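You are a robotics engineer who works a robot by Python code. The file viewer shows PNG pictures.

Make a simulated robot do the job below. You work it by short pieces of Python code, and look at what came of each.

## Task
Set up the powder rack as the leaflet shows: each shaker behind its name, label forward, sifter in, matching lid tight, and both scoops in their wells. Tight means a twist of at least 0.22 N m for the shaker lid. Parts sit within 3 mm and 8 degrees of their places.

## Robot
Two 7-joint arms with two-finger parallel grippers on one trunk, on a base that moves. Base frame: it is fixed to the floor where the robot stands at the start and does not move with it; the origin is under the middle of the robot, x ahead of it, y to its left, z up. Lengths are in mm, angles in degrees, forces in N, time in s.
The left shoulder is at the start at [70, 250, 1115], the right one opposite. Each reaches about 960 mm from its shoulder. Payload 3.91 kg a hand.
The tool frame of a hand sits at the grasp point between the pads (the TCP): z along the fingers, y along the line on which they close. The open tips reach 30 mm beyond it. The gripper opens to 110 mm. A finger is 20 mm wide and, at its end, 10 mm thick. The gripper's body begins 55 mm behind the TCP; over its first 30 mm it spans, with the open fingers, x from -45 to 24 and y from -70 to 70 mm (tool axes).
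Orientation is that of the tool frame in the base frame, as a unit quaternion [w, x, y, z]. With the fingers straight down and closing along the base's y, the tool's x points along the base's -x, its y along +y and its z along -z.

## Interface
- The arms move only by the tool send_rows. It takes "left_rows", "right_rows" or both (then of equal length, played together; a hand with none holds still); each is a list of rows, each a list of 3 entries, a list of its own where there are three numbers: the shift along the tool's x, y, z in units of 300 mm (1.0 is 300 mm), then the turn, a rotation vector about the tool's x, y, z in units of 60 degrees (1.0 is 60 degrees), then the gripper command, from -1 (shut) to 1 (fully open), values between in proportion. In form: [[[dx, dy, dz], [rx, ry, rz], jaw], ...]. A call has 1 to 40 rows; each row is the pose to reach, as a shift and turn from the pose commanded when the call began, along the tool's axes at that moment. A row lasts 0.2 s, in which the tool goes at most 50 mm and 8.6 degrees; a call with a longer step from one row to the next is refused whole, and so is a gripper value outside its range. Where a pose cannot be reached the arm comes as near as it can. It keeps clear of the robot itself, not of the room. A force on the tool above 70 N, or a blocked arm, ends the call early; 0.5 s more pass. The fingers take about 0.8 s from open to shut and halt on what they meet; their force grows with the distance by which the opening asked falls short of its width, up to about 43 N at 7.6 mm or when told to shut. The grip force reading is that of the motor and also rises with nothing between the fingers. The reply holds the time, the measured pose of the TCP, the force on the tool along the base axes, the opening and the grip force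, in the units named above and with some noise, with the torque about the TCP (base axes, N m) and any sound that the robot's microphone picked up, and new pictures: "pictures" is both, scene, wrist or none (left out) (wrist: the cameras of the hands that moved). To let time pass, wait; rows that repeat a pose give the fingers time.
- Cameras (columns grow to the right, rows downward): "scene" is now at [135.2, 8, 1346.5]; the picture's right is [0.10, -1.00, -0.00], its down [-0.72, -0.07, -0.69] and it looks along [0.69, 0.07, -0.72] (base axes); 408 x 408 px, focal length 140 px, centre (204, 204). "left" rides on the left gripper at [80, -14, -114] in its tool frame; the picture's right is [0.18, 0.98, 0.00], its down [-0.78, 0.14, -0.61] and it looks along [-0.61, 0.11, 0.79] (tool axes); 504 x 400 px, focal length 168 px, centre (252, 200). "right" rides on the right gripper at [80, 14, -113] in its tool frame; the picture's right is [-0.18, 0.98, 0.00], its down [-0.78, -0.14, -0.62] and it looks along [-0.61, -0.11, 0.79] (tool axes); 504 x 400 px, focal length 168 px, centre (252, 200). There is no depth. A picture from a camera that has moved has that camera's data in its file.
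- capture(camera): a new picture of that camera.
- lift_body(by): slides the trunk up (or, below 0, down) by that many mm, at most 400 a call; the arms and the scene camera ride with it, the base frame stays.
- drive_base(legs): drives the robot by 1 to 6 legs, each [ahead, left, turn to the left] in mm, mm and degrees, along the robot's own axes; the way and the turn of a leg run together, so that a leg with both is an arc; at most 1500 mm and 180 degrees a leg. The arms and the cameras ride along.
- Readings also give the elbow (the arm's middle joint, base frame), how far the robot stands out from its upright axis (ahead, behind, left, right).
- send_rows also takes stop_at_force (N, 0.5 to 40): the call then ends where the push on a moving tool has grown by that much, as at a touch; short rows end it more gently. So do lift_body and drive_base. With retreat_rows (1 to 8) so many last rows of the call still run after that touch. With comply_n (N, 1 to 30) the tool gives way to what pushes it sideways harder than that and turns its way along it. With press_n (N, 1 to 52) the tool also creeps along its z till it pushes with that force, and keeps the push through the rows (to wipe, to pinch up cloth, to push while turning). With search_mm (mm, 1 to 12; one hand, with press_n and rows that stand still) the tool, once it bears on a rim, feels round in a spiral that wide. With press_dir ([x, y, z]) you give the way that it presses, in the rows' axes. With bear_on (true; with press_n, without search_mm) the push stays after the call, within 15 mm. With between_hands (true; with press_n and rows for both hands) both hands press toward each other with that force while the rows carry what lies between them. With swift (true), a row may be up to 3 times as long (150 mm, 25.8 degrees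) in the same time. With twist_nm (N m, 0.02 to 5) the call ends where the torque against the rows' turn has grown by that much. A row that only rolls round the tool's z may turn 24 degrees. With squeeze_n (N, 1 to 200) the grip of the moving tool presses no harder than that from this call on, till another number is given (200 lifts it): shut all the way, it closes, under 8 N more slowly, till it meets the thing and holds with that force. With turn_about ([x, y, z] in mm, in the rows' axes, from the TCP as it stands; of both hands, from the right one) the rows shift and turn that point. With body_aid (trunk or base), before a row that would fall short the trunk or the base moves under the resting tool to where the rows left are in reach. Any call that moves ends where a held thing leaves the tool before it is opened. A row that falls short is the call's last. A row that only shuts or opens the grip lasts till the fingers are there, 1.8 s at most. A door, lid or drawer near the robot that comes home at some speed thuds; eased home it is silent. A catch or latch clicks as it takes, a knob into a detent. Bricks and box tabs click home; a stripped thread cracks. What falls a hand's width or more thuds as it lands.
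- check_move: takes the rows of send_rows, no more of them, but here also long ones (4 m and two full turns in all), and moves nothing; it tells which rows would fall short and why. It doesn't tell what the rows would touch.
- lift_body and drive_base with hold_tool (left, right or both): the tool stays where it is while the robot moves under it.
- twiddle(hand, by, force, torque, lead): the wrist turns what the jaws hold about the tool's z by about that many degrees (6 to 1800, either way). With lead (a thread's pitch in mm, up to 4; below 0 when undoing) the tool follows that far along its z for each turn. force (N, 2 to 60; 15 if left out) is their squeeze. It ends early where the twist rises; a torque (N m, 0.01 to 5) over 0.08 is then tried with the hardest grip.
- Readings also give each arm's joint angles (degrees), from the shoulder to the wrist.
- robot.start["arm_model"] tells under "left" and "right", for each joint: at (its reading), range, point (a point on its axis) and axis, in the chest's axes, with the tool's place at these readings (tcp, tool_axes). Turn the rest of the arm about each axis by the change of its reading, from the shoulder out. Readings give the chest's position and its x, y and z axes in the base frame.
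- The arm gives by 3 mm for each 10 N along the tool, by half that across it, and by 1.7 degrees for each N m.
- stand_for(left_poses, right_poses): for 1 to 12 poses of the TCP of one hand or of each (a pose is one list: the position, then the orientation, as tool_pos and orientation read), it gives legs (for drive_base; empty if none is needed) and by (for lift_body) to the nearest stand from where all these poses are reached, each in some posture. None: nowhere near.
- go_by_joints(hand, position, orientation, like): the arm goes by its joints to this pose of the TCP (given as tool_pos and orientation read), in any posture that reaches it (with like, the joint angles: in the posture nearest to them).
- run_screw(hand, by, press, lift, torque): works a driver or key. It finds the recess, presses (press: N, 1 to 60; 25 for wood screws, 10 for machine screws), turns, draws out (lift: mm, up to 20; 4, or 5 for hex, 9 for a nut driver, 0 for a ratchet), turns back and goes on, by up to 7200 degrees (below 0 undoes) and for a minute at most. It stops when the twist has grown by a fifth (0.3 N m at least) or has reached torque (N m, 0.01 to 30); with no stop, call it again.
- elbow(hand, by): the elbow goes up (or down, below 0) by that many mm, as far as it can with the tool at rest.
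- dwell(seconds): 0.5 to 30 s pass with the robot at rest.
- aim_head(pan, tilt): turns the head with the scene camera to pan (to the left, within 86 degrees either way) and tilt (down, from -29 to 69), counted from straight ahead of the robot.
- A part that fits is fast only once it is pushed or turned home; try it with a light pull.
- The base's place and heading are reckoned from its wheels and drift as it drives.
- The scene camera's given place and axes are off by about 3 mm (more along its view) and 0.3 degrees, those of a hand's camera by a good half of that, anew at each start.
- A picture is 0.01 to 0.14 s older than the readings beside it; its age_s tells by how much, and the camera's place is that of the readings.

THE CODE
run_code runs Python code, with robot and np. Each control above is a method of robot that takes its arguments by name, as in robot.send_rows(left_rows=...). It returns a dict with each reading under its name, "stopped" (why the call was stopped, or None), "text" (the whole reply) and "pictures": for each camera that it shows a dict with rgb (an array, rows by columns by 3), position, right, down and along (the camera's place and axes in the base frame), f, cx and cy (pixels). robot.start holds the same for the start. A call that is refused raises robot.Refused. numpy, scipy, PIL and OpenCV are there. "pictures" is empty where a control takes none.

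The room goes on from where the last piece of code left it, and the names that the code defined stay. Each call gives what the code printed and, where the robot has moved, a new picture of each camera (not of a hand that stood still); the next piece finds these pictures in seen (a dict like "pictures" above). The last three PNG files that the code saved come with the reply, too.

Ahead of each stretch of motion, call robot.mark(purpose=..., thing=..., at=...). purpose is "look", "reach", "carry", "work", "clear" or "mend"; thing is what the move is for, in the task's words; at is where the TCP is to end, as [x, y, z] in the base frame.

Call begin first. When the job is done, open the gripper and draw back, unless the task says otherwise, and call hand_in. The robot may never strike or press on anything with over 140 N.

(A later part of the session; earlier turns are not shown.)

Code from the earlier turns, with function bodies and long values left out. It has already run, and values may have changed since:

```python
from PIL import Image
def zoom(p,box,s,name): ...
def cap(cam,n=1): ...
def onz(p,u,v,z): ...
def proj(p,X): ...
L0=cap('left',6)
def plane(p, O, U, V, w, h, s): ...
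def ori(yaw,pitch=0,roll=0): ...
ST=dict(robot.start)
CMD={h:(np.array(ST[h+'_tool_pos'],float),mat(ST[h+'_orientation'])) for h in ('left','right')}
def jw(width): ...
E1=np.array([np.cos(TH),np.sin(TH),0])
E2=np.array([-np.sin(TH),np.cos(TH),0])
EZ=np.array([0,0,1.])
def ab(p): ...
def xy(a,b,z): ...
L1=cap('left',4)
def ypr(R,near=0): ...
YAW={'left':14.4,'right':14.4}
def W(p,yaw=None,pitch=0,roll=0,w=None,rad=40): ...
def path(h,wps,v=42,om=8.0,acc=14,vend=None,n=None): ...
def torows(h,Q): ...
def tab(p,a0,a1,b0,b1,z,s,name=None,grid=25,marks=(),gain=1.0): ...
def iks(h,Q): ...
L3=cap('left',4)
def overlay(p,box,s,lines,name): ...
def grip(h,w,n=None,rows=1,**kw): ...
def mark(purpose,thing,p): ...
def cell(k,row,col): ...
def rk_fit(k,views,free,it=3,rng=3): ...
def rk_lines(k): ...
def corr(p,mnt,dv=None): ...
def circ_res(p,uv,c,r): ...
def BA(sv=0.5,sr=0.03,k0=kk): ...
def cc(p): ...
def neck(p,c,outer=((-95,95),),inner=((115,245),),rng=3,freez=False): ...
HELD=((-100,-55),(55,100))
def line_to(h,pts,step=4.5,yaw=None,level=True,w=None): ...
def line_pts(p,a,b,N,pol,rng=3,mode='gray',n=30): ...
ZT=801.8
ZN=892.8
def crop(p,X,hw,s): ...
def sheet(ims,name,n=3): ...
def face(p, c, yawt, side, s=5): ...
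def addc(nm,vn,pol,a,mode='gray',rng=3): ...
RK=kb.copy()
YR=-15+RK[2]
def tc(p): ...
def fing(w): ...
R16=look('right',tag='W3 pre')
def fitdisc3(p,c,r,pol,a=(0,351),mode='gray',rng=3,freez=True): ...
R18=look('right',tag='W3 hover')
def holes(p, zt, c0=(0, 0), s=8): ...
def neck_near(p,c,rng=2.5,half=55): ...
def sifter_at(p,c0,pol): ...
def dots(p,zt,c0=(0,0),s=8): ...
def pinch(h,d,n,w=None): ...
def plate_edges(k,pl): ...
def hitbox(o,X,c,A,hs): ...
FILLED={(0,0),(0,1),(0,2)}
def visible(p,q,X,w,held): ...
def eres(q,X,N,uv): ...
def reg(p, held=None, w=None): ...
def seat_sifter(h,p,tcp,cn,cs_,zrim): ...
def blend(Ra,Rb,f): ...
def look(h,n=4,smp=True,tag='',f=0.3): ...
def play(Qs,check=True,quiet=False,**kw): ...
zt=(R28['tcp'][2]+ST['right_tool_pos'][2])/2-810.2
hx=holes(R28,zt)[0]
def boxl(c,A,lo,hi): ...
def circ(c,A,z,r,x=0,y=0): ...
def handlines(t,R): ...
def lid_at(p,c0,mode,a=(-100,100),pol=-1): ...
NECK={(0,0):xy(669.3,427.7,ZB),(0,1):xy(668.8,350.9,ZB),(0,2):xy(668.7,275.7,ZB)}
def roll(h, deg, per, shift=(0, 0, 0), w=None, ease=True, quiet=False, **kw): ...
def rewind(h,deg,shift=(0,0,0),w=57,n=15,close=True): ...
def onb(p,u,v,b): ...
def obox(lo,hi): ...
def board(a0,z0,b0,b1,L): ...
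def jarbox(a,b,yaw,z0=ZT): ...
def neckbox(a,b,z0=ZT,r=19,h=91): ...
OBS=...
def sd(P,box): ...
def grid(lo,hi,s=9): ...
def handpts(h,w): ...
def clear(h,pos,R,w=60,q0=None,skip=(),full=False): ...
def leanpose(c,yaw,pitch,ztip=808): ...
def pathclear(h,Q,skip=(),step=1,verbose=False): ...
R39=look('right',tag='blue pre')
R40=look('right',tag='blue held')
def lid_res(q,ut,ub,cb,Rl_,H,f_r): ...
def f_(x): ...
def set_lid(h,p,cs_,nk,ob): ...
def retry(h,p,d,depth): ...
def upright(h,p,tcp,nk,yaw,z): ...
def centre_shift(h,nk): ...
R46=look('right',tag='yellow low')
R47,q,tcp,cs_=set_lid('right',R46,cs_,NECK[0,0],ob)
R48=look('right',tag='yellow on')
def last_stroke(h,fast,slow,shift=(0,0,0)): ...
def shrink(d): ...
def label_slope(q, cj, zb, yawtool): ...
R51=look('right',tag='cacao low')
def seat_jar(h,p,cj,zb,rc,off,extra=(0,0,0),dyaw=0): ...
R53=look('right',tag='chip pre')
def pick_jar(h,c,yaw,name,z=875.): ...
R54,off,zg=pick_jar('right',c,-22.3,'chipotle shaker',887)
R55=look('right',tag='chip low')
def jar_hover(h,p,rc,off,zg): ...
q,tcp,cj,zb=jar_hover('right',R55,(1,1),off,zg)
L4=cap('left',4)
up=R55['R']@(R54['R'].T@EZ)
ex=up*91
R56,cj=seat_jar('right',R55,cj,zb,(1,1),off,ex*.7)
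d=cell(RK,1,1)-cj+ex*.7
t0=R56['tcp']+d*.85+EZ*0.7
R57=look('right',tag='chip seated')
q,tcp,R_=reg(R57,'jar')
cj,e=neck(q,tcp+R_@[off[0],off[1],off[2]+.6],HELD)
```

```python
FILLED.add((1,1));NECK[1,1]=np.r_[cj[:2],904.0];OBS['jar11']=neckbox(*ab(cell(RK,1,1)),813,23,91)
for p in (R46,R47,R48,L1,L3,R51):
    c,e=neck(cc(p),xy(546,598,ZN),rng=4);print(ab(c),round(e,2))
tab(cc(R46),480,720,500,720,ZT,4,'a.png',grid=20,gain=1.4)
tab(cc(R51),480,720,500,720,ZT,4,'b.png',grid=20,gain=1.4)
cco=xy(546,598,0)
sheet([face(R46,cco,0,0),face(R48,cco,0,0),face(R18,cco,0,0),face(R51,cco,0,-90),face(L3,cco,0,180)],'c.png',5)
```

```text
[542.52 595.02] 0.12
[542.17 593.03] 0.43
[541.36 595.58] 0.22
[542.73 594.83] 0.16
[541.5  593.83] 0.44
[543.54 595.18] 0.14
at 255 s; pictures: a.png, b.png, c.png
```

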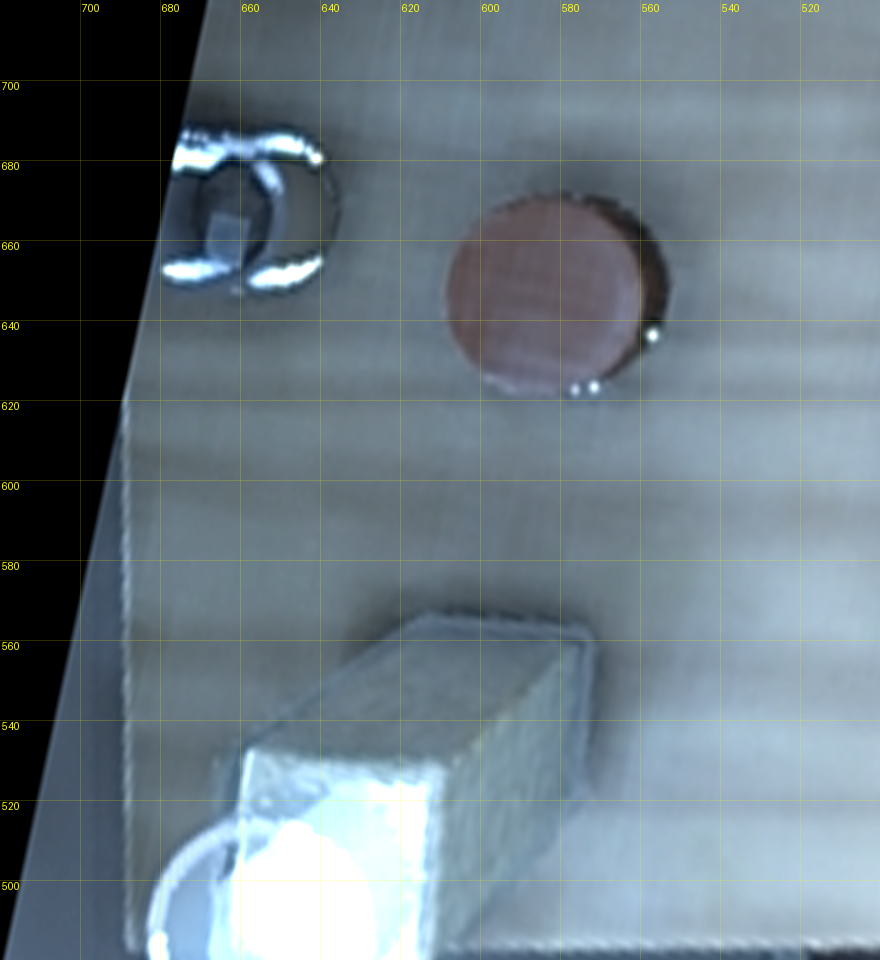

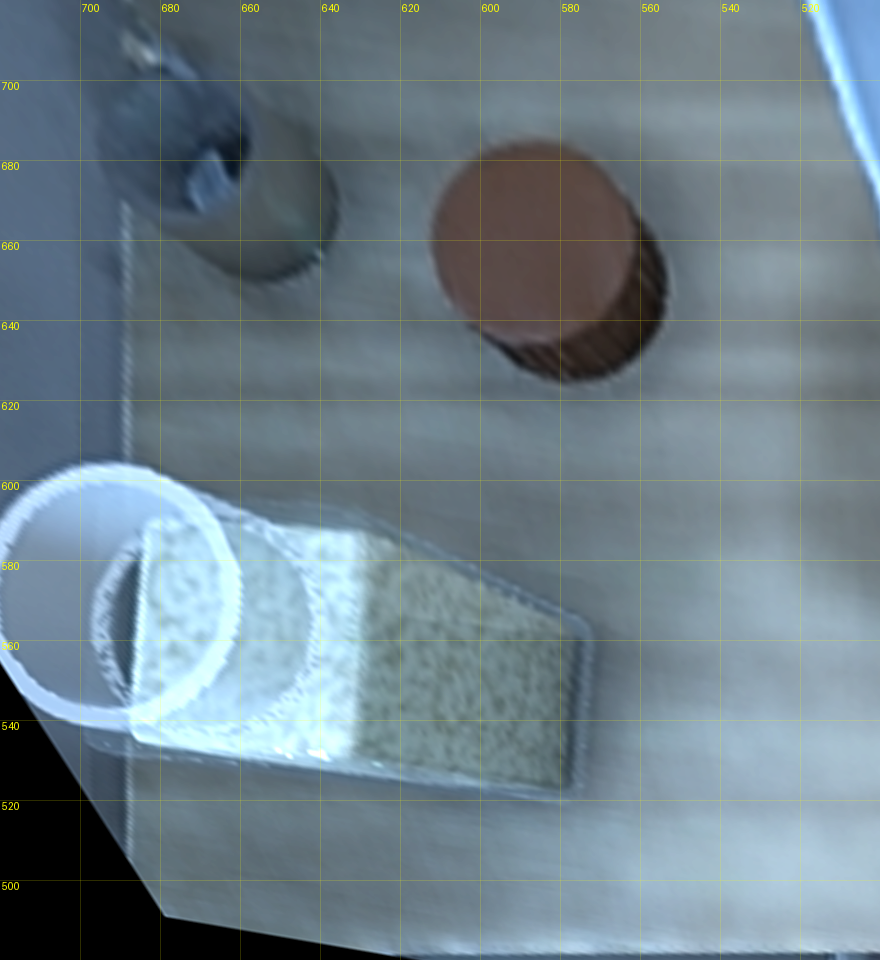

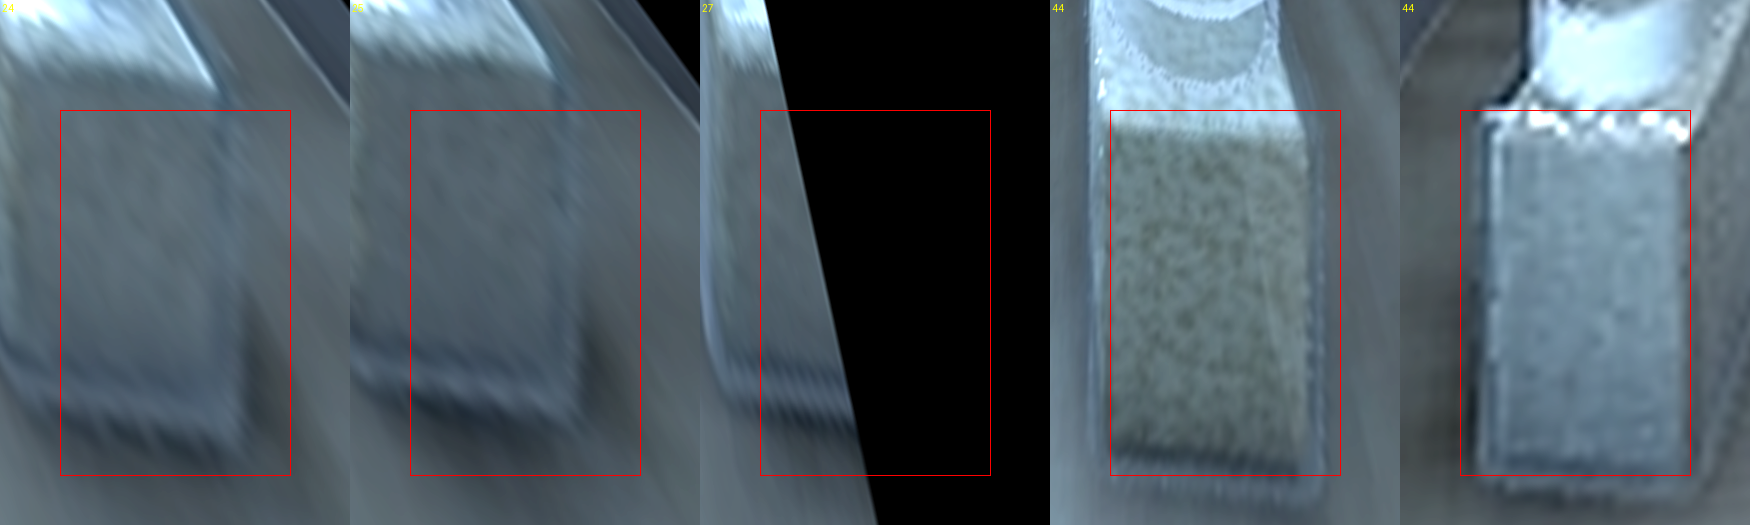

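```python
CO=xy(542.6,595,ZN)
OBS['coco']=jarbox(542.6,595,-3.7);OBS['cocon']=neckbox(542.6,595);OBS['scoopL']=obox((648,634,800),(695,675,890))
pL=look('left',tag='left parked')
preL=np.r_[CO[:2],945]
QL=path('left',[W(xy(500,540,1050),30,12,w=70,rad=70),W(preL+EZ*45,68,0,w=62,rad=30),W(preL,71.3,0,w=62)],vend=.6,om=8.3)
print(pathclear('left',QL,verbose=True))
print(robot.check_move(left_rows=torows('left',QL))['text'])
# outline of the elbow toward the wall, from the scene camera
S6=cap('scene',4);el=np.array(ST['left_elbow']);print(proj(S6,el),ST['stands out'])
for nm,p,uv in (('sill inner',L0,(665/4+250,845/4)),('sill inner2',L0,(1016/4+250,605/4))): X=onz(cc(p),*uv,927);print(nm,ab(X))
```

```text
exact left ab [389.5  471.84] 1080.9 ypr [-22.27  38.25  -0.03] vs cmd [-0.    1.91  0.86] [-0.11 -0.22 -0.28]
0 [(3.0, 'elbow', 'lwall'), (31.0, 'fore', 'lwall')] 0 -153.0 [-60. 638.] 1242.0
1 [(2.0, 'elbow', 'lwall'), (30.0, 'fore', 'lwall')] 0 -148.0 [-46. 639.] 1253.0
2 [(1.0, 'elbow', 'lwall'), (29.0, 'fore', 'lwall')] 0 -140.0 [-21. 640.] 1269.0
3 [(2.0, 'elbow', 'lwall'), (30.0, 'fore', 'lwall')] 0 -133.0 [  8. 639.] 1286.0
4 [(5.0, 'elbow', 'lwall'), (33.0, 'fore', 'lwall')] 0 -127.0 [ 36. 636.] 1300.0
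5 [(9.0, 'elbow', 'lwall'), (37.0, 'fore', 'lwall')] 0 -121.0 [ 63. 632.] 1310.0
6 [(14.0, 'elbow', 'lwall'), (42.0, 'fore', 'lwall')] 0 -117.0 [ 88. 627.] 1316.0
7 [(18.0, 'elbow', 'lwall'), (46.0, 'fore', 'lwall')] 0 -113.0 [111. 623.] 1318.0
8 [(22.0, 'elbow', 'lwall'), (50.0, 'fore', 'lwall')] 0 -110.0 [129. 619.] 1316.0
9 [(24.0, 'elbow', 'lwall'), (52.0, 'fore', 'lwall')] 0 -106.0 [145. 617.] 1311.0
10 [(25.0, 'elbow', 'lwall'), (53.0, 'fore', 'lwall')] 0 -101.0 [158. 616.] 1304.0
11 [(26.0, 'elbow', 'lwall'), (54.0, 'fore', 'lwall')] 0 -97.0 [169. 615.] 1295.0
12 [(27.0, 'elbow', 'lwall'), (55.0, 'fore', 'lwall')] 0 -94.0 [179. 614.] 1286.0
13 [(27.0, 'elbow', 'lwall'), (55.0, 'fore', 'lwall')] 0 -91.0 [186. 614.] 1275.0
14 [(26.0, 'elbow', 'lwall'), (41.0, 'fing', 'cocon')] 0 -89.0 [190. 615.] 1265.0
15 [(25.0, 'elbow', 'lwall'), (29.0, 'fing', 'cocon')] 0 -88.0 [193. 616.] 1260.0
16 [(25.0, 'elbow', 'lwall'), (25.0, 'fing', 'cocon')] 0 -87.0 [194. 616.] 1257.0
([((1.0, 'elbow', 'lwall'), 2), ((2.0, 'elbow', 'lwall'), 1), ((2.0, 'elbow', 'lwall'), 3)], array([ 107.,   39., -124.,   82.,  -73.,   70.,  -87.]))
every row is in reach
[-267.3   244.42] [667.0, 290.0, 714.0, 350.0]
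sill inner [502.63 812.46]
sill inner2 [324.51 815.29]
at 255 s; pictures: scene
```

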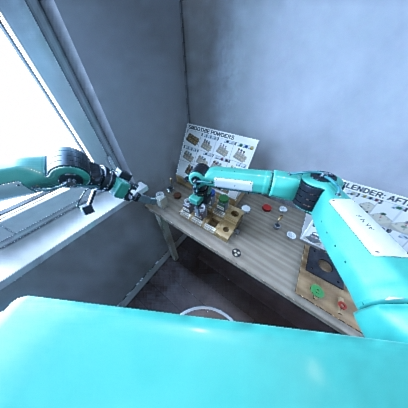

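```python
W2=xy(755.3,-65.1,810.4);W4=xy(908.5,10.3,810.4);B1=xy(522.7,114.1,810.1)
for p in (R39,R40,R16,R53): print('W4',ab(fitdisc3(cc(p),W4,20.15,-1,a=(-100,100),freez=False)[0]))
for nm,c in (('W2',W2),('W4',W4),('B1',B1),('red',xy(862,88.6,0)),('whitelid',xy(785.3,182.8,0))):
    for yaw in(-195,-150,-105,-60,-15,20,45):
        q0=np.array(ST['right_joint angles'],float);q0[6]=-100-(yaw+15)
        q,e,o,el=clear('right',np.r_[c[:2],836],ori(yaw),58,q0,full=True);print(nm,yaw,round(e),q[6].round(),o[:2])
```

```text
W4 [908.78  10.31]
W4 [911.    10.66]
W4 [909.07   9.18]
W4 [910.1   11.65]
W2 -195 0 71.0 [(-2.0, 'fing', 'leaf2'), (6.0, 'cam', 'leaf2')]
W2 -150 0 26.0 [(2.0, 'fing', 'leaf2'), (4.0, 'body', 'leaf2')]
W2 -105 0 -19.0 [(15.0, 'body', 'leaf2'), (15.0, 'motor', 'leaf2')]
W2 -60 0 -64.0 [(11.0, 'body', 'scoopS'), (21.0, 'fing', 'leaf2')]
W2 -15 0 -109.0 [(-2.0, 'fing', 'leaf2'), (10.0, 'motor', 'leaf2')]
W2 20 0 -144.0 [(-1.0, 'fing', 'leaf2'), (0.0, 'body', 'leaf2')]
W2 45 0 -169.0 [(4.0, 'body', 'leaf2'), (9.0, 'fing', 'leaf2')]
W4 -195 0 52.0 [(-44.0, 'cam', 'wall'), (-2.0, 'wrist', 'wall')]
W4 -150 0 7.0 [(-37.0, 'cam', 'wall'), (-4.0, 'body', 'wall')]
W4 -105 0 -38.0 [(-6.0, 'body', 'wall'), (-2.0, 'wrist', 'wall')]
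W4 -60 0 -83.0 [(-3.0, 'body', 'wall'), (-3.0, 'motor', 'wall')]
W4 -15 0 -128.0 [(-2.0, 'wrist', 'wall'), (6.0, 'fore', 'wall')]
W4 20 0 -163.0 [(-2.0, 'motor', 'wall'), (-2.0, 'wrist', 'wall')]
W4 45 50 -172.0 [(-9.0, 'body', 'wall'), (-2.0, 'wrist', 'wall')]
B1 -195 0 119.0 [(19.0, 'fing', 'rackf'), (54.0, 'body', 'rackf')]
B1 -150 0 74.0 [(44.0, 'fing', 'rackf'), (62.0, 'body', 'rackf')]
B1 -105 0 29.0 [(48.0, 'fing', 'rackf'), (56.0, 'body', 'rackb')]
B1 -60 0 -16.0 [(22.0, 'fing', 'rackf'), (54.0, 'body', 'rackf')]
B1 -15 0 -61.0 [(19.0, 'fing', 'rackf'), (54.0, 'body', 'rackf')]
B1 20 0 -96.0 [(38.0, 'fing', 'rackf'), (57.0, 'motor', 'rackf')]
B1 45 0 -121.0 [(52.0, 'fing', 'rackf'), (59.0, 'motor', 'rackf')]
red -195 0 62.0 [(2.0, 'cam', 'wall'), (44.0, 'wrist', 'wall')]
red -150 0 17.0 [(9.0, 'cam', 'wall'), (42.0, 'body', 'wall')]
red -105 0 -28.0 [(41.0, 'body', 'wall'), (44.0, 'wrist', 'wall')]
red -60 0 -73.0 [(42.0, 'body', 'scoopS'), (43.0, 'body', 'wall')]
red -15 0 -118.0 [(44.0, 'wrist', 'wall'), (52.0, 'fore', 'wall')]
red 20 0 -153.0 [(44.0, 'motor', 'wall'), (44.0, 'wrist', 'wall')]
red 45 17 -172.0 [(38.0, 'body', 'wall'), (44.0, 'wrist', 'wall')]
whitelid -195 0 76.0 [(-3.0, 'body', 'leaf1'), (17.0, 'body', 'stand1')]
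whitelid -150 0 31.0 [(6.0, 'body', 'leaf1'), (8.0, 'cam', 'leaf1')]
whitelid -105 0 -14.0 [(-2.0, 'cam', 'leaf1'), (20.0, 'wrist', 'leaf1')]
whitelid -60 0 -59.0 [(6.0, 'body', 'leaf1'), (17.0, 'body', 'stand1')]
whitelid -15 0 -104.0 [(-3.0, 'body', 'leaf1'), (17.0, 'body', 'stand1')]
whitelid 20 0 -139.0 [(-0.0, 'body', 'leaf1'), (2.0, 'motor', 'leaf1')]
whitelid 45 0 -164.0 [(1.0, 'motor', 'leaf1'), (20.0, 'body', 'leaf1')]
at 255 s; pictures: none, as the robot has not moved
```

```python
t=CMD['right'][0];y0=YAW['right']
gR=np.r_[W2[:2],843]
QR=path('right',[W(t+EZ*85,y0,w=52,rad=25),W(xy(600,150,990),-95,w=54,rad=80),W(gR+EZ*90-E1*25,-85,w=54,rad=50),W(gR,-85,w=54)],vend=.4);QR[:2,6]=jw(52)
w_,q_=pathclear('right',QR,skip=('jar11',));print(len(QR),w_,q_)
QL=path('left',[W(xy(490,535,1100),25,12,w=70,rad=80),W(preL+EZ*55,68,0,w=62,rad=35),W(preL,71.3,0,w=62)],vend=.6,om=8.3,n=len(QR))
o=iks('left',QL);print(len(QL),o[:,9].max(),o[-1].round(),pathclear('left',QL,skip=('lwall',)))
mark('clear','chipotle shaker',t+EZ*85)
grip('right',52,quiet=True)
mark('reach','coconut shaker',np.r_[CO[:2],875])
r=play({'left':QL,'right':QR})
L5=look('left',tag='coco pre');R58=look('right',tag='W2 pre')
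c,e=neck(cc(L5),CO,rng=4);print(ab(c),e)
tab(cc(L5),500,590,540,630,ZN,9,'a.png',grid=10,marks=[(*ab(c),20.1)])
overlay(tc(L5),(185,145,325,225),9,fing(ST['left_width']/2),'b.png')
```

```text
20 [((6.0, 'fing', 'rackb'), 0), ((12.0, 'motor', 'leaf2'), 19), ((13.0, 'motor', 'leaf2'), 18)] [ 80.  64. -99. 104. -99.  74. -39.]
20 639.3366201853223 [ 107.   39. -124.   82.  -72.   69.  -87.    0.  194.  615. 1259.] ([((25.0, 'fing', 'cocon'), 19), ((28.0, 'fing', 'cocon'), 18), ((37.0, 'fing', 'cocon'), 17)], array([ 107.,   39., -124.,   82.,  -72.,   69.,  -87.]))
t 260.7 stopped: None
  left [678.5 432.3 946.1] err [ 0.39 -1.99  1.1 ] [ 0.16 -0.03 -0.36] w 62.3 g 0.1 F [-0.3, 0.6, -0.1] T [0.02, -0.02, -0.02] 
    q [106.8, 39.8, -123.1, 83.1, -73.9, 69.9, -86.7] elbow ab [189.31 617.95] 1256.7
  right [ 712.3 -257.1  842.1] err [-0.41  1.27 -0.9 ] [ 0.23  0.25 -0.22] w 53.4 g 0.0 F [-0.1, -0.1, 0.3] T [-0.01, -0.03, -0.01] 
    q [79.1, 64.6, -97.8, 105.3, -99.3, 74.1, -38.3] elbow ab [ 619.09 -399.48] 1137.9
  >> left joints allow a turn about the tool's z of: [80.0, -260.0]
  >> right joints allow a turn about the tool's z of: [210.0, -130.0]
  exact left ab [544.79 591.91] 945.8 ypr [70.83  0.13 -0.09] vs cmd [ 1.31 -3.55  0.8 ] [ 0.1  -0.13 -0.47]
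  exact right ab [754.07 -65.6 ] 843.3 ypr [-85.16  -0.24  -0.13] vs cmd [-1.32 -0.17  0.34] [ 0.23  0.15 -0.16]
[543.11 592.63] 0.20067909986317065
at 261 s; pictures: scene, right, left, a.png, b.png
```

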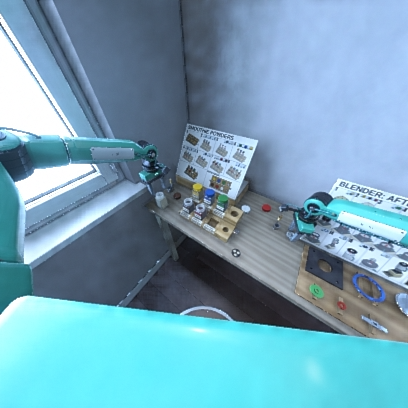

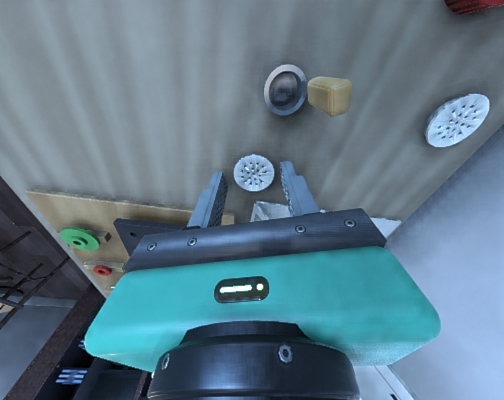

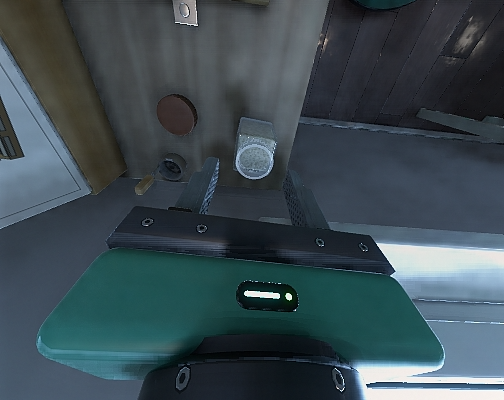

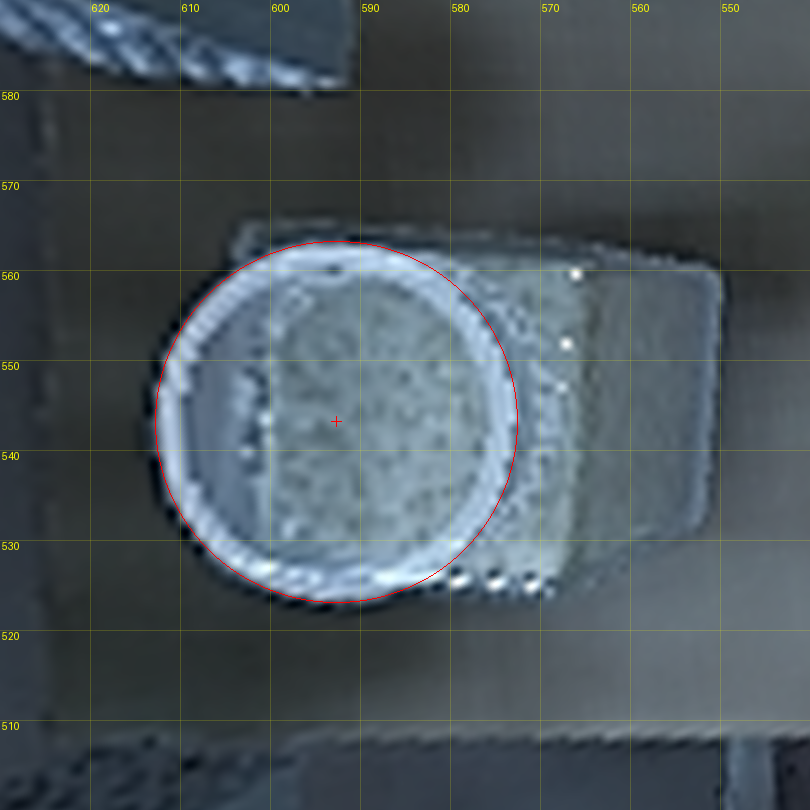

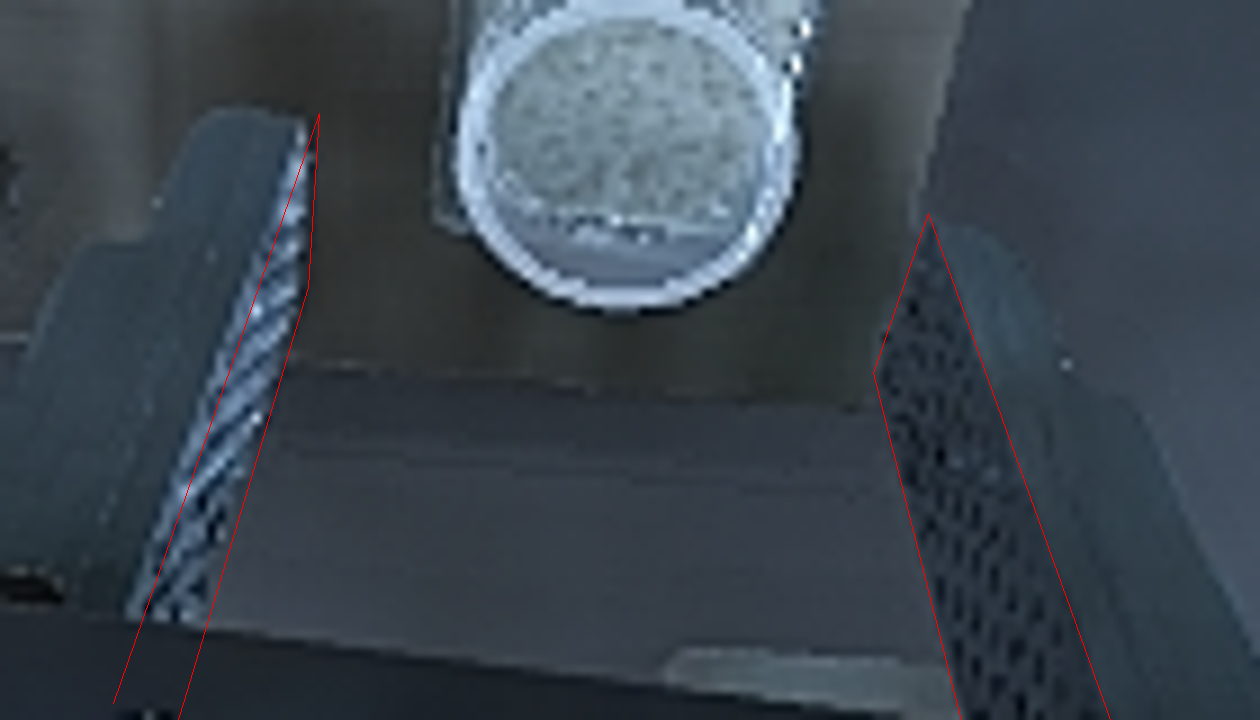

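```python
L6,off,zg=pick_jar('left',c,71.3,'coconut shaker')
for k_ in('coco','cocon'): OBS.pop(k_)
tgt=cell(RK,1,2)-ori(YR+180)@[off[0]-0.4,0,0];tgt[2]=836+(zg-ZT)+8
t=CMD['left'][0]
Q=path('left',[W(t+EZ*130-E1*10,75,rad=45),W(xy(560,330,1005),YR+175,rad=50),W([*tgt[:2],995],YR+180,rad=25),W(tgt,YR+180)],om=8.4,vend=.5)
w_,q_=pathclear('left',Q,step=2);print(len(Q),w_,q_,clear('left',tgt-EZ*31,ori(YR+180),57,q_));assert w_[0][0][0]>=8
mark('carry','coconut shaker',tgt-EZ*31)
play({'left':Q})
L7=look('left',tag='coco low')
q,tcp,cj,zb=jar_hover('left',L7,(1,2),off,zg)
overlay(q,(120,60,380,230),5,rk_lines(RK)+[circ(cj,np.eye(3),0,20.1)],'a.png')
tab(q,545,625,230,325,836,10,'b.png',grid=5,gain=1.5)
S7=cap('scene',4);zoom(S7,(170,170,260,250),10,'c.png')
```

```text
t 262.8 stopped: None
  left [678.1 432.9 873.5] err [ 0.11  1.04 -1.5 ] [-0.25 -0.04 -0.1 ] w 45.7 g 29.2 F [0.2, -0.4, -0.1] T [-0.08, 0.02, -0.01] 
    q [99.9, 38.7, -123.5, 80.9, -76.8, 64.5, -86.3] elbow ab [203.34 617.37] 1218.1
  >> left joints allow a turn about the tool's z of: [80.0, -260.0]
  exact left ab [544.42 593.51] 875.4 ypr [71.27 -0.18 -0.05] vs cmd [1.49 0.51 0.37] [-0.19  0.01 -0.03]
in hand [ -0.04  -0.91 -18.36] 0.33
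free z [ -0.79  -0.76 -17.37] 0.16
21 [((18.0, 'fing', 'jar11'), 18), ((18.0, 'fing', 'jar11'), 20), ((23.0, 'elbow', 'lwall'), 2)] [ 102.   14. -116.   95.  -79.   66.   47.] [(12.0, 'fing', 'jar11'), (19.0, 'fing', 'rackf'), (30.0, 'fing', 'rackb')]
t 267.9 stopped: None
  left [636.6 115.3 916.2] err [-0.45  1.48 -0.44] [ 0.    0.   -0.29] w 45.7 g 28.4 F [-0.9, 0.0, -1.9] T [-0.02, -0.02, -0.01] 
    q [112.2, 8.1, -129.0, 96.1, -67.4, 54.6, 43.6] elbow ab [346.06 476.92] 1314.2
  >> left joints allow a turn about the tool's z of: [220.0, -140.0]
  exact left ab [586.24 277.2 ] 915.6 ypr [165.02   0.14  -0.01] vs cmd [ 0.95  2.2  -1.  ] [ 0.05  0.14 -0.34]
  reg ab [ 0.22 -2.42] 0.18 [ 0.    0.02 -0.01] 46 0.17
jar [586.25 275.87] in tool [ -0.21  -1.07 -17.69] cell [585.44 274.82] gap 7.1 tool [165.01   0.17  -0.01]
at 268 s; pictures: scene, left, a.png, b.png, c.png
```

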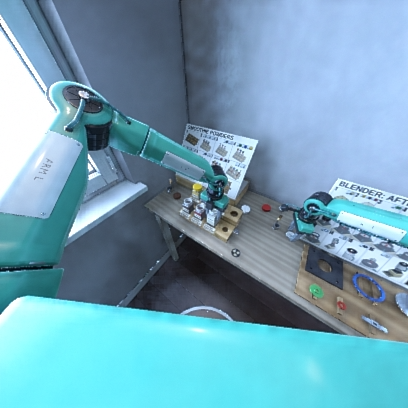

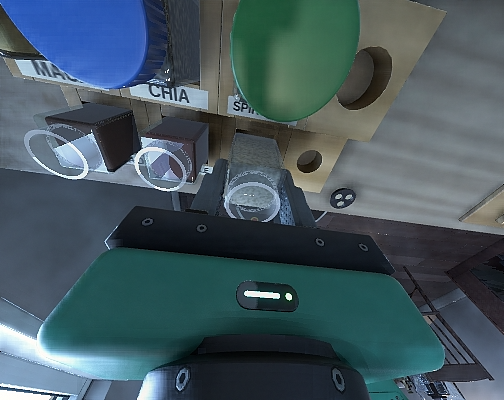

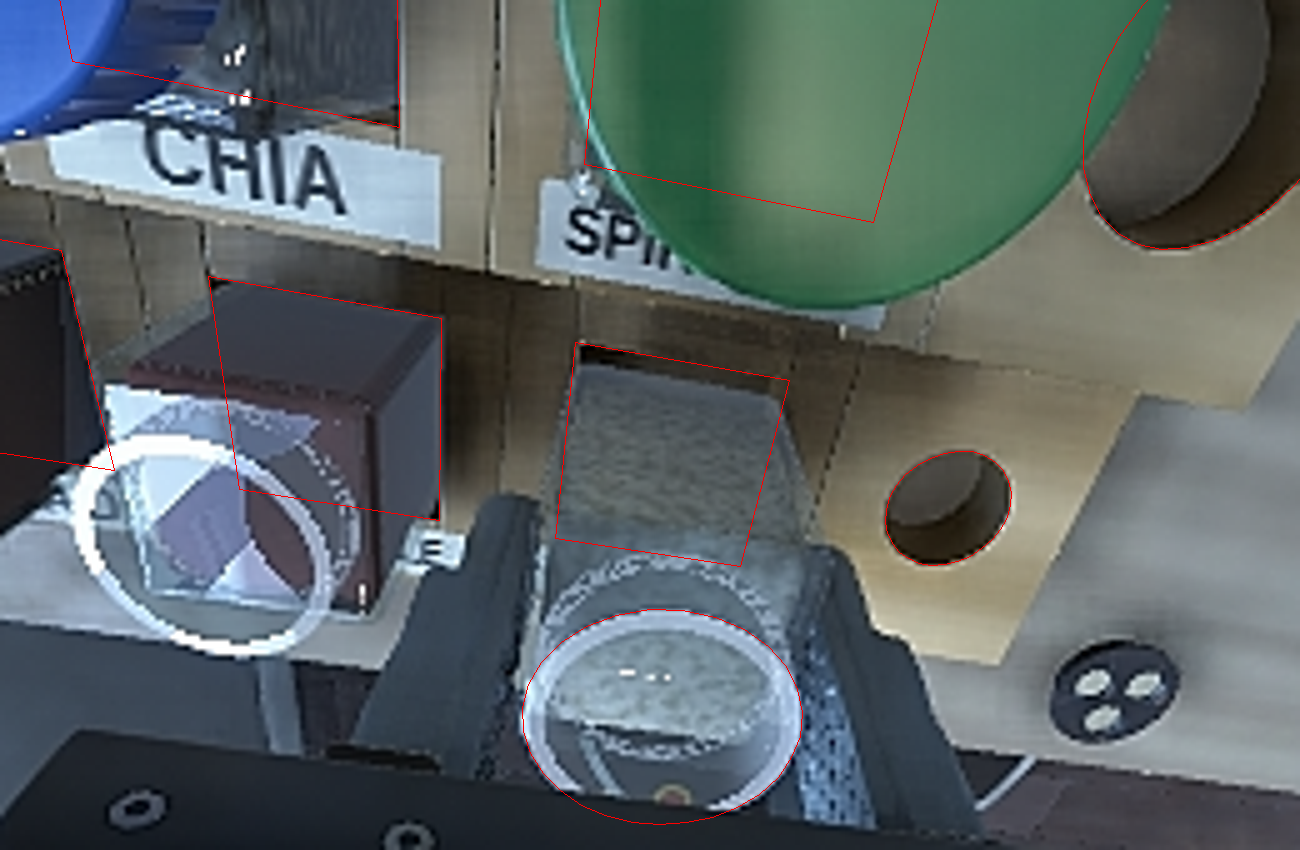

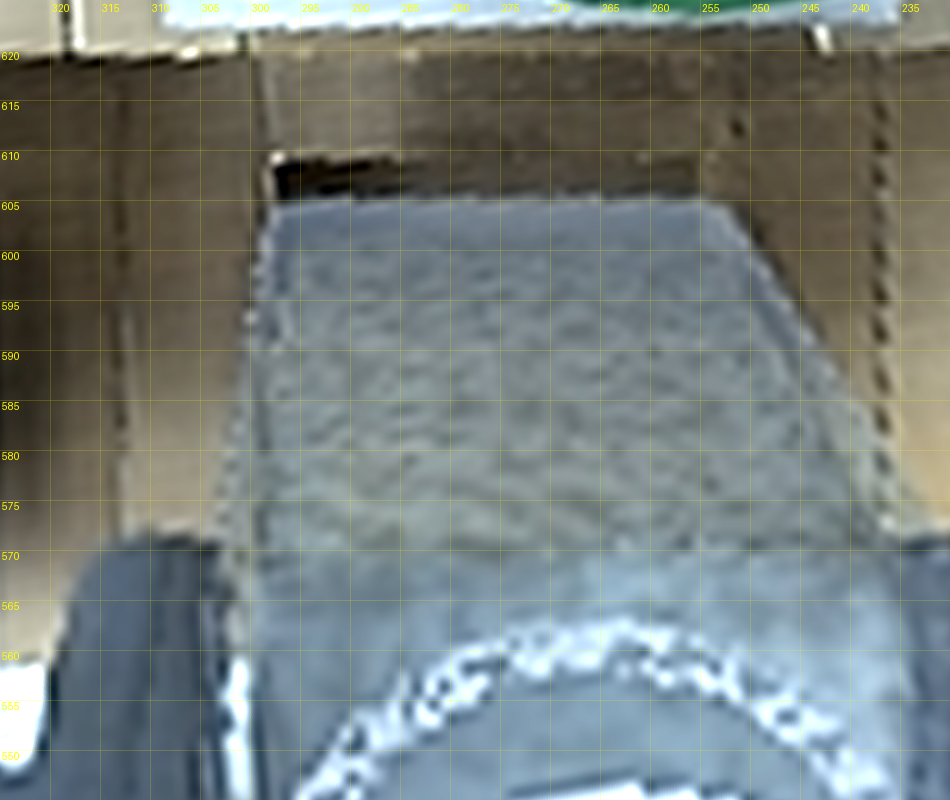

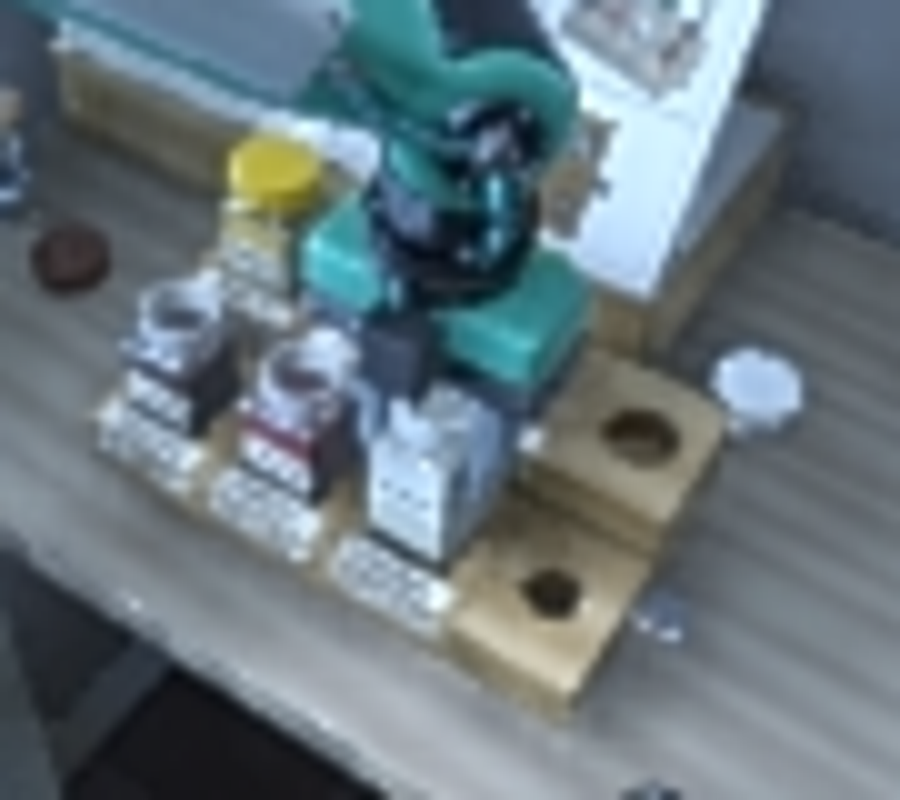

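```python
L8,cj2=seat_jar('left',L7,xy(585.2,275.7,cj[2]),zb,(1,2),off,dyaw=0.25)
```

```text
t 270.3 stopped: stopped in row 9 (left hand): the force on the tool changed by as much as was asked; the commanded pose now lies on the row's line, as far along as the tool got
  left [635.1 113.2 886.8] err [0. 0. 0.] [-0.1   0.2  -0.09] w 45.7 g 28.8 F [0.8, -0.4, 0.3] T [0.05, -0.05, -0.05] 
    q [108.3, 8.1, -128.5, 95.2, -71.6, 54.4, 46.0] elbow ab [351.51 477.03] 1284.8
  >> left joints allow a turn about the tool's z of: [220.0, -140.0]
  >> stopped in row 9 (left hand): the force on the tool changed by as much as was asked; the commanded pose now lies on the row's line, as far along as the tool got
  exact left ab [587.08 274.63] 887.5 ypr [165.64   0.13  -0.09] vs cmd [3.05 0.12 0.69] [0.11 0.06 0.03]
  reg ab [-1.03 -1.56] -0.67 [-0.03  0.06 -0.08] 36 0.16
jar [586.1  274.22] cell [585.44 274.82] neck above the rack top 68.5 (68 when seated)
at 270 s; pictures: scene, left
```

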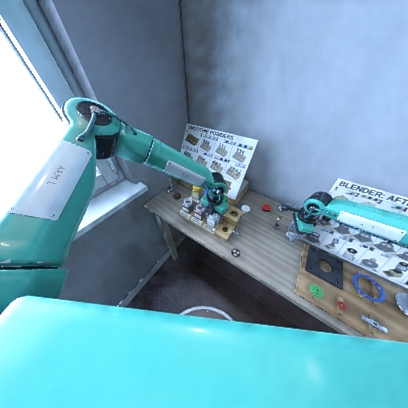

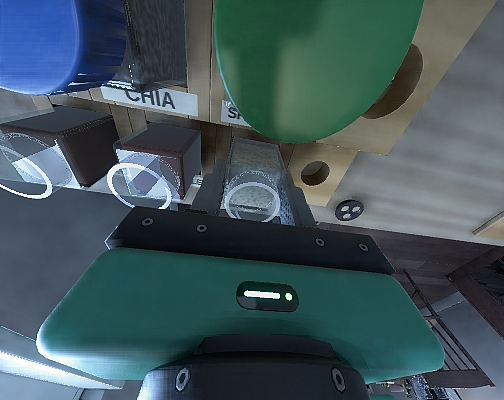

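```python
FILLED.add((1,2));NECK[1,2]=np.r_[cj2[:2],904.0];OBS['jar12']=neckbox(*ab(cell(RK,1,2)),813,23,91)
t=CMD['left'][0];y0=YAW['left'];wait=xy(480,590,1010)
Q=path('left',[W(t+EZ*85,y0,w=57,rad=30),W(xy(530,420,1000),215,w=62,rad=80),W(wait,285,w=62)],om=8.4);Q[:2,6]=jw(57)
w_,q_=pathclear('left',Q,step=2);print(len(Q),w_,q_);assert w_[0][0][0]>=8
mark('clear','coconut shaker',wait)
grip('left',57,quiet=True)
play({'left':Q})
L9=look('left',tag='left wait')
R58=look('right',tag='W2 pre')
c,o1,o2=sifter_at(R58,W2,-1)
zt0=(R58['tcp'][2]+ST['right_tool_pos'][2])/2-810.4
d=c-R58['tcp'];d[2]=25.7-zt0
mark('reach','white sifter',R58['tcp']+d)
pinch('right',d,10)
assert 37<ST['right_width']<42
R59=look('right',tag='W2 held')
zt=(R59['tcp'][2]+ST['right_tool_pos'][2])/2-810.4;hx=holes(R59,zt)[0];print(zt,hx)
```

```text
20 [((5.0, 'fing', 'jar12'), 0), ((16.0, 'fing', 'jar12'), 2), ((34.0, 'elbow', 'lwall'), 18)] [ 124.   43. -138.   94.  -65.   67.  126.]
Traceback (most recent call last):
  File "code98", line 5, in <module>
    w_,q_=pathclear('left',Q,step=2);print(len(Q),w_,q_);assert w_[0][0][0]>=8
                                                                ^^^^^^^^^^^^^^
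AssertionError
at 270 s; pictures: none, as the robot has not moved
```

```python
mark('clear','coconut shaker',wait)
grip('left',57,quiet=True)
play({'left':Q})
L9=look('left',tag='left wait')
R58=look('right',tag='W2 pre')
c,o1,o2=sifter_at(R58,W2,-1)
zt0=(R58['tcp'][2]+ST['right_tool_pos'][2])/2-810.4
d=c-R58['tcp'];d[2]=25.7-zt0
mark('reach','white sifter',R58['tcp']+d)
pinch('right',d,10)
assert 37<ST['right_width']<42
R59=look('right',tag='W2 held')
zt=(R59['tcp'][2]+ST['right_tool_pos'][2])/2-810.4;hx=holes(R59,zt)[0];print(zt,hx)
```

```text
t 275.9 stopped: None
  left [ 613.2  445.1 1009.8] err [-3.15 -0.56 -0.2 ] [-0.07 -0.09  0.21] w 61.6 g 0.1 F [-0.5, -0.6, -0.1] T [0.01, -0.01, -0.03] 
    q [116.3, 49.4, -123.7, 95.8, -74.2, 75.5, 130.2] elbow ab [112.73 629.84] 1289.0
  >> left joints allow a turn about the tool's z of: [300.0, -40.0]
  exact left ab [477.01 589.99] 1011.3 ypr [285.29   0.22   0.12] vs cmd [-2.9   0.77  1.32] [-0.18 -0.17  0.29]
  exact right ab [753.67 -65.  ] 842.1 ypr [-85.17  -0.24  -0.28] vs cmd [-0.22  0.69 -1.27] [ 0.14  0.26 -0.12]
in tool [-1.3   1.67 31.66] 0.21 free z [-0.79  1.76 30.79] 0.18
t 277.4 stopped: None
  right [ 712.8 -258.1  837.4] err [0.02 0.78 0.82] [ 0.2   0.05 -0.14] w 39.2 g 11.1 F [0.2, -0.5, 0.2] T [-0.02, -0.01, 0.01] 
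    q [78.6, 64.4, -97.8, 104.7, -99.4, 73.6, -38.5] elbow ab [ 618.46 -396.75] 1137.9
  >> right joints allow a turn about the tool's z of: [210.0, -130.0]
  exact right ab [755.87 -65.41] 836.4 ypr [-85.07  -0.31  -0.34] vs cmd [ 0.4   0.07 -0.19] [0.17 0.24 0.02]
26.4990123353831 [0.29 0.28 6.02]
at 277 s; pictures: scene, right, left
```

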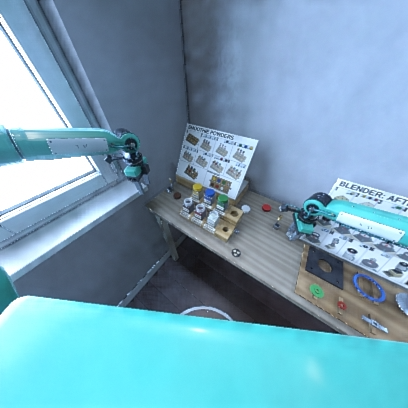

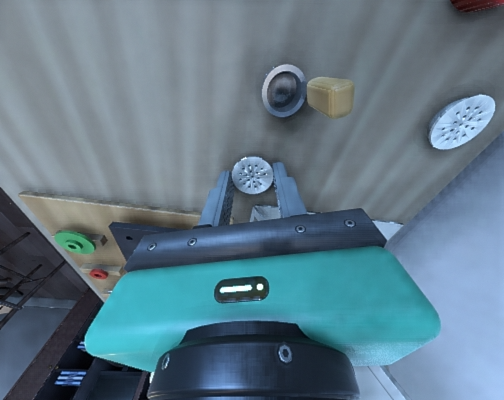

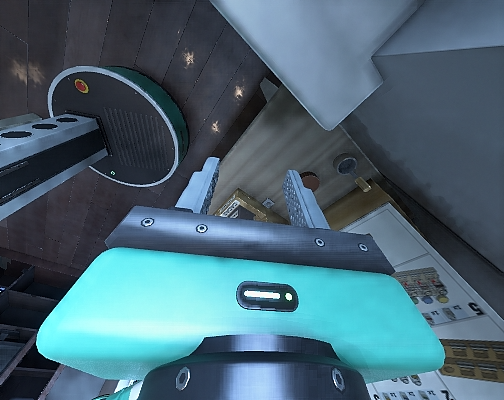

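```python
ZF=904.0
def sifter_hover(p,rc,ox,zt):
    q,tcp,R_=reg(p,'disc');cn,e,n=neck_near(q,NECK[rc],half=50);cs_=tcp+R_@[ox,0,zt]
    print('neck',ab(cn),round(e,2),'stored',ab(NECK[rc]),'sifter',ab(cs_),round(cs_[2],1));return q,tcp,cn,cs_
zt=26.2;ox=holes(R59,zt)[0][0]
tgt=NECK[1,0]-ori(-15)@[ox,0,0];tgt[2]=ZF+8.4+zt+7
t=CMD['right'][0]
Q=path('right',[W(t+EZ*100-E1*25,-85,rad=45),W(xy(590,130,972),-45,rad=100),W([*tgt[:2],970],-15,rad=22),W(tgt,-15)],vend=.5)
w_,q_=pathclear('right',Q,step=2);print(len(Q),w_,q_);assert w_[0][0][0]>=8
mark('carry','white sifter',tgt-EZ*11)
play({'right':Q})
R60=look('right',tag='W2 low');print(holes(R60,zt)[0],ox)
q,tcp,cn,cs_=sifter_hover(R60,(1,0),ox,zt)
overlay(q,(205,130,305,210),11,[circ(cn,np.eye(3),0,17),circ(cs_,np.eye(3),0,20.1)],'a.png')
```

```text
20 [((12.0, 'fing', 'jar10'), 19), ((12.0, 'motor', 'leaf2'), 0), ((16.0, 'fing', 'jar10'), 18)] [ 87.  -5. -92.  62. -91.  87. -84.]
t 282.6 stopped: None
  right [674.4 261.  946.9] err [-1.28 -0.31  1.3 ] [ 0.26  0.2  -0.29] w 38.7 g 10.7 F [-0.5, -0.4, -1.0] T [0.0, -0.02, -0.02] 
    q [86.7, -3.7, -91.7, 64.2, -92.4, 86.8, -82.3] elbow ab [607.49  53.35] 1159.4
  >> right joints allow a turn about the tool's z of: [250.0, -80.0]
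  exact right ab [584.73 426.71] 946.8 ypr [-15.27  -0.24   0.15] vs cmd [-0.43 -0.48  1.17] [ 0.21  0.19 -0.27]
[0.34 0.66 5.94] 0.44444499993991704
  reg ab [0.65 0.43] -0.66 [ 0.03 -0.01 -0.04] 111 0.08
neck [584.14 427.21] 0.08 stored [584.58 427.29] sifter [584.83 427.22] 919.9
at 283 s; pictures: scene, right, a.png
```

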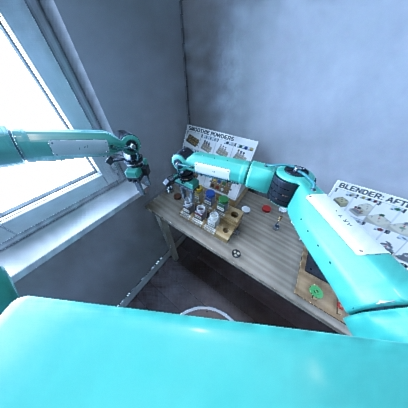

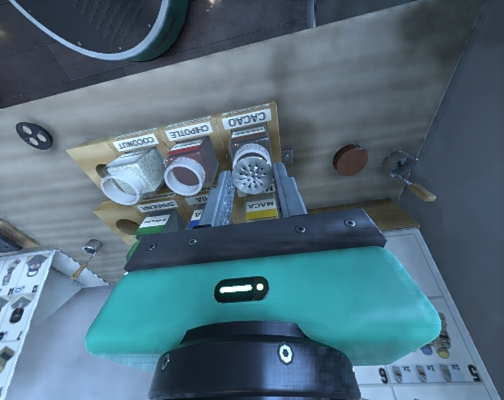

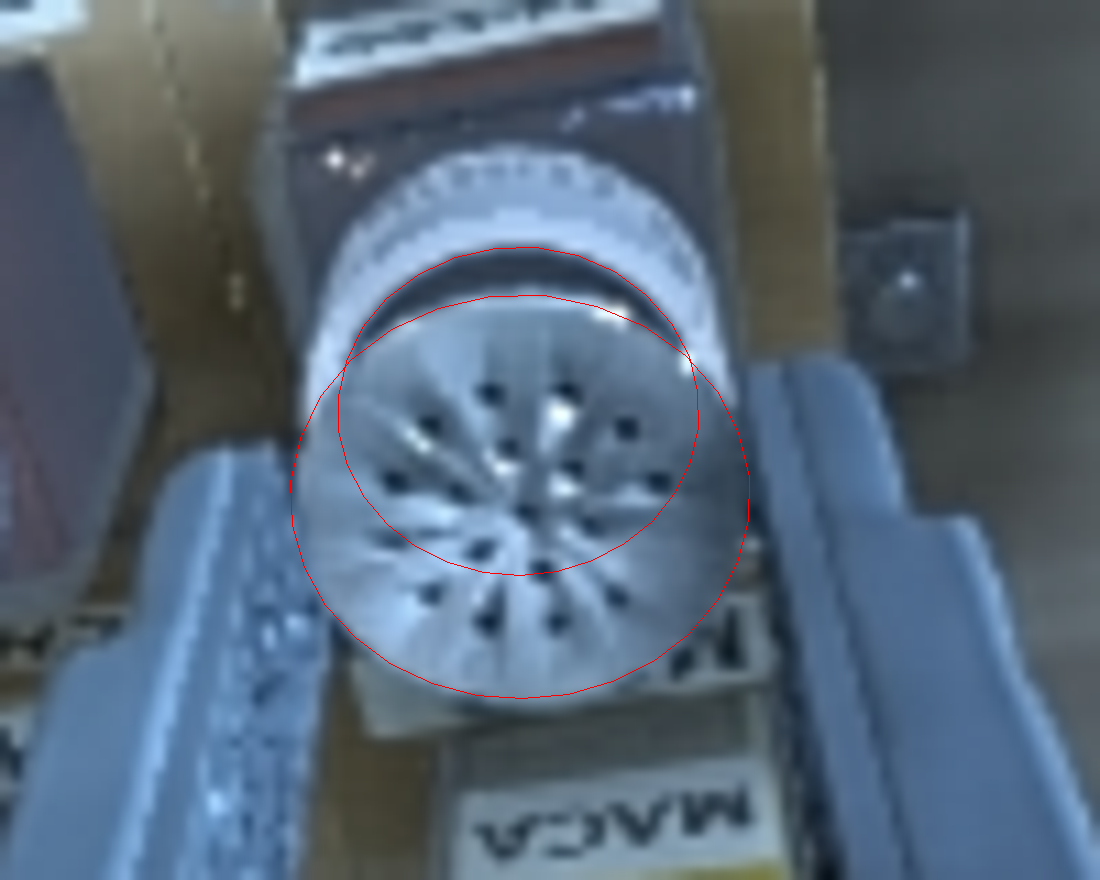

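```python
cs_=tcp+R60['R']@[0.3,0.4,zt]
R61,dz=seat_sifter('right',R60,tcp,cs_+shrink(cn-cs_),cs_,ZF)
print(holes(R61,zt)[0])
assert dz<1.2
mark('clear','white sifter',R61['tcp']+EZ*30)
grip('right',48,quiet=True)
p=look('right',smp=False,tag='W2 released');hx=holes(p,28)[0];print(hx);zoom(p,(205,130,305,210),8,'b.png')
q,tcp,R_=reg(p,'disc',48);NECK[1,0]=np.r_[(tcp+R_@[hx[0],hx[1],28])[:2],ZF];print(ab(NECK[1,0]))
g=np.r_[B1[:2],836.0];t=CMD['right'][0]
Q=path('right',[W(t+EZ*32,-15,rad=22),W(xy(535,160,965),-15,w=52,rad=70),W(g+EZ*55,-15,w=52,rad=30),W(g+EZ*4,-15,w=52)],vend=.4)
w_,q_=pathclear('right',Q,skip=('jar10',),step=2);print(len(Q),w_,q_);assert w_[0][0][0]>=8
mark('reach','black sifter',g)
play({'right':Q})
R62=look('right',tag='B1 at');zt0=(R62['tcp'][2]+ST['right_tool_pos'][2])/2-810.1;hx=dots(R62,zt0)[0];print(zt0,hx)
```

```text
t 284.5 stopped: stopped in row 6 (right hand): the force on the tool changed by as much as was asked; the commanded pose now lies on the row's line, as far along as the tool got
  right [673.7 263.3 934.9] err [0. 0. 0.] [ 0.08  0.16 -0.21] w 38.7 g 10.6 F [-0.6, 0.3, 0.4] T [-0.06, 0.02, 0.0] 
    q [85.8, -3.9, -92.3, 63.9, -92.9, 86.0, -82.4] elbow ab [609.67  54.86] 1151.8
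  >> right joints allow a turn about the tool's z of: [250.0, -80.0]
  >> stopped in row 6 (right hand): the force on the tool changed by as much as was asked; the commanded pose now lies on the row's line, as far along as the tool got
  exact right ab [584.44 426.74] 935.2 ypr [-15.39  -0.1    0.05] vs cmd [ 1.27 -2.37  0.29] [ 0.01  0.03 -0.31]
  reg ab [-0.08  0.17] -1.53 [0.03 0.02 0.05] 104 0.09
tips above rim -0.38 tcp [584.31 427.02] wanted [584.84 426.88]
[0.3  0.71 5.99]
  exact right ab [585.34 426.68] 932.9 ypr [-14.79  -0.32   0.07] vs cmd [ 0.86 -0.28 -2.3 ] [0.09 0.22 0.38]
[ 0.69 -0.1   6.  ]
  reg ab [-0.4   0.42] 0.47 [-0.02 -0.01 -0.02] 103 0.09
[584.12 426.97]
16 [((18.0, 'fing', 'jar11'), 0), ((22.0, 'fing', 'rackf'), 12), ((22.0, 'fing', 'rackf'), 14)] [  77.   37. -102.  122. -109.   79.  -62.]
t 288.6 stopped: None
  right [533.  -24.1 840.9] err [-1.42  0.97  0.9 ] [-0.1   0.13  0.3 ] w 51.7 g 0.1 F [0.3, -0.4, -0.2] T [-0.01, 0.0, -0.01] 
    q [77.2, 36.3, -101.5, 123.0, -109.5, 80.0, -61.4] elbow ab [ 676.86 -214.42] 1102.1
  >> right joints allow a turn about the tool's z of: [250.0, -110.0]
  exact right ab [522.31 115.3 ] 840.7 ypr [-14.71  -0.05  -0.14] vs cmd [-0.06  1.26  0.71] [-0.13  0.09  0.29]
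30.705447132592212 [-0.78 -0.22  9.37]
at 289 s; pictures: scene, right, b.png
```

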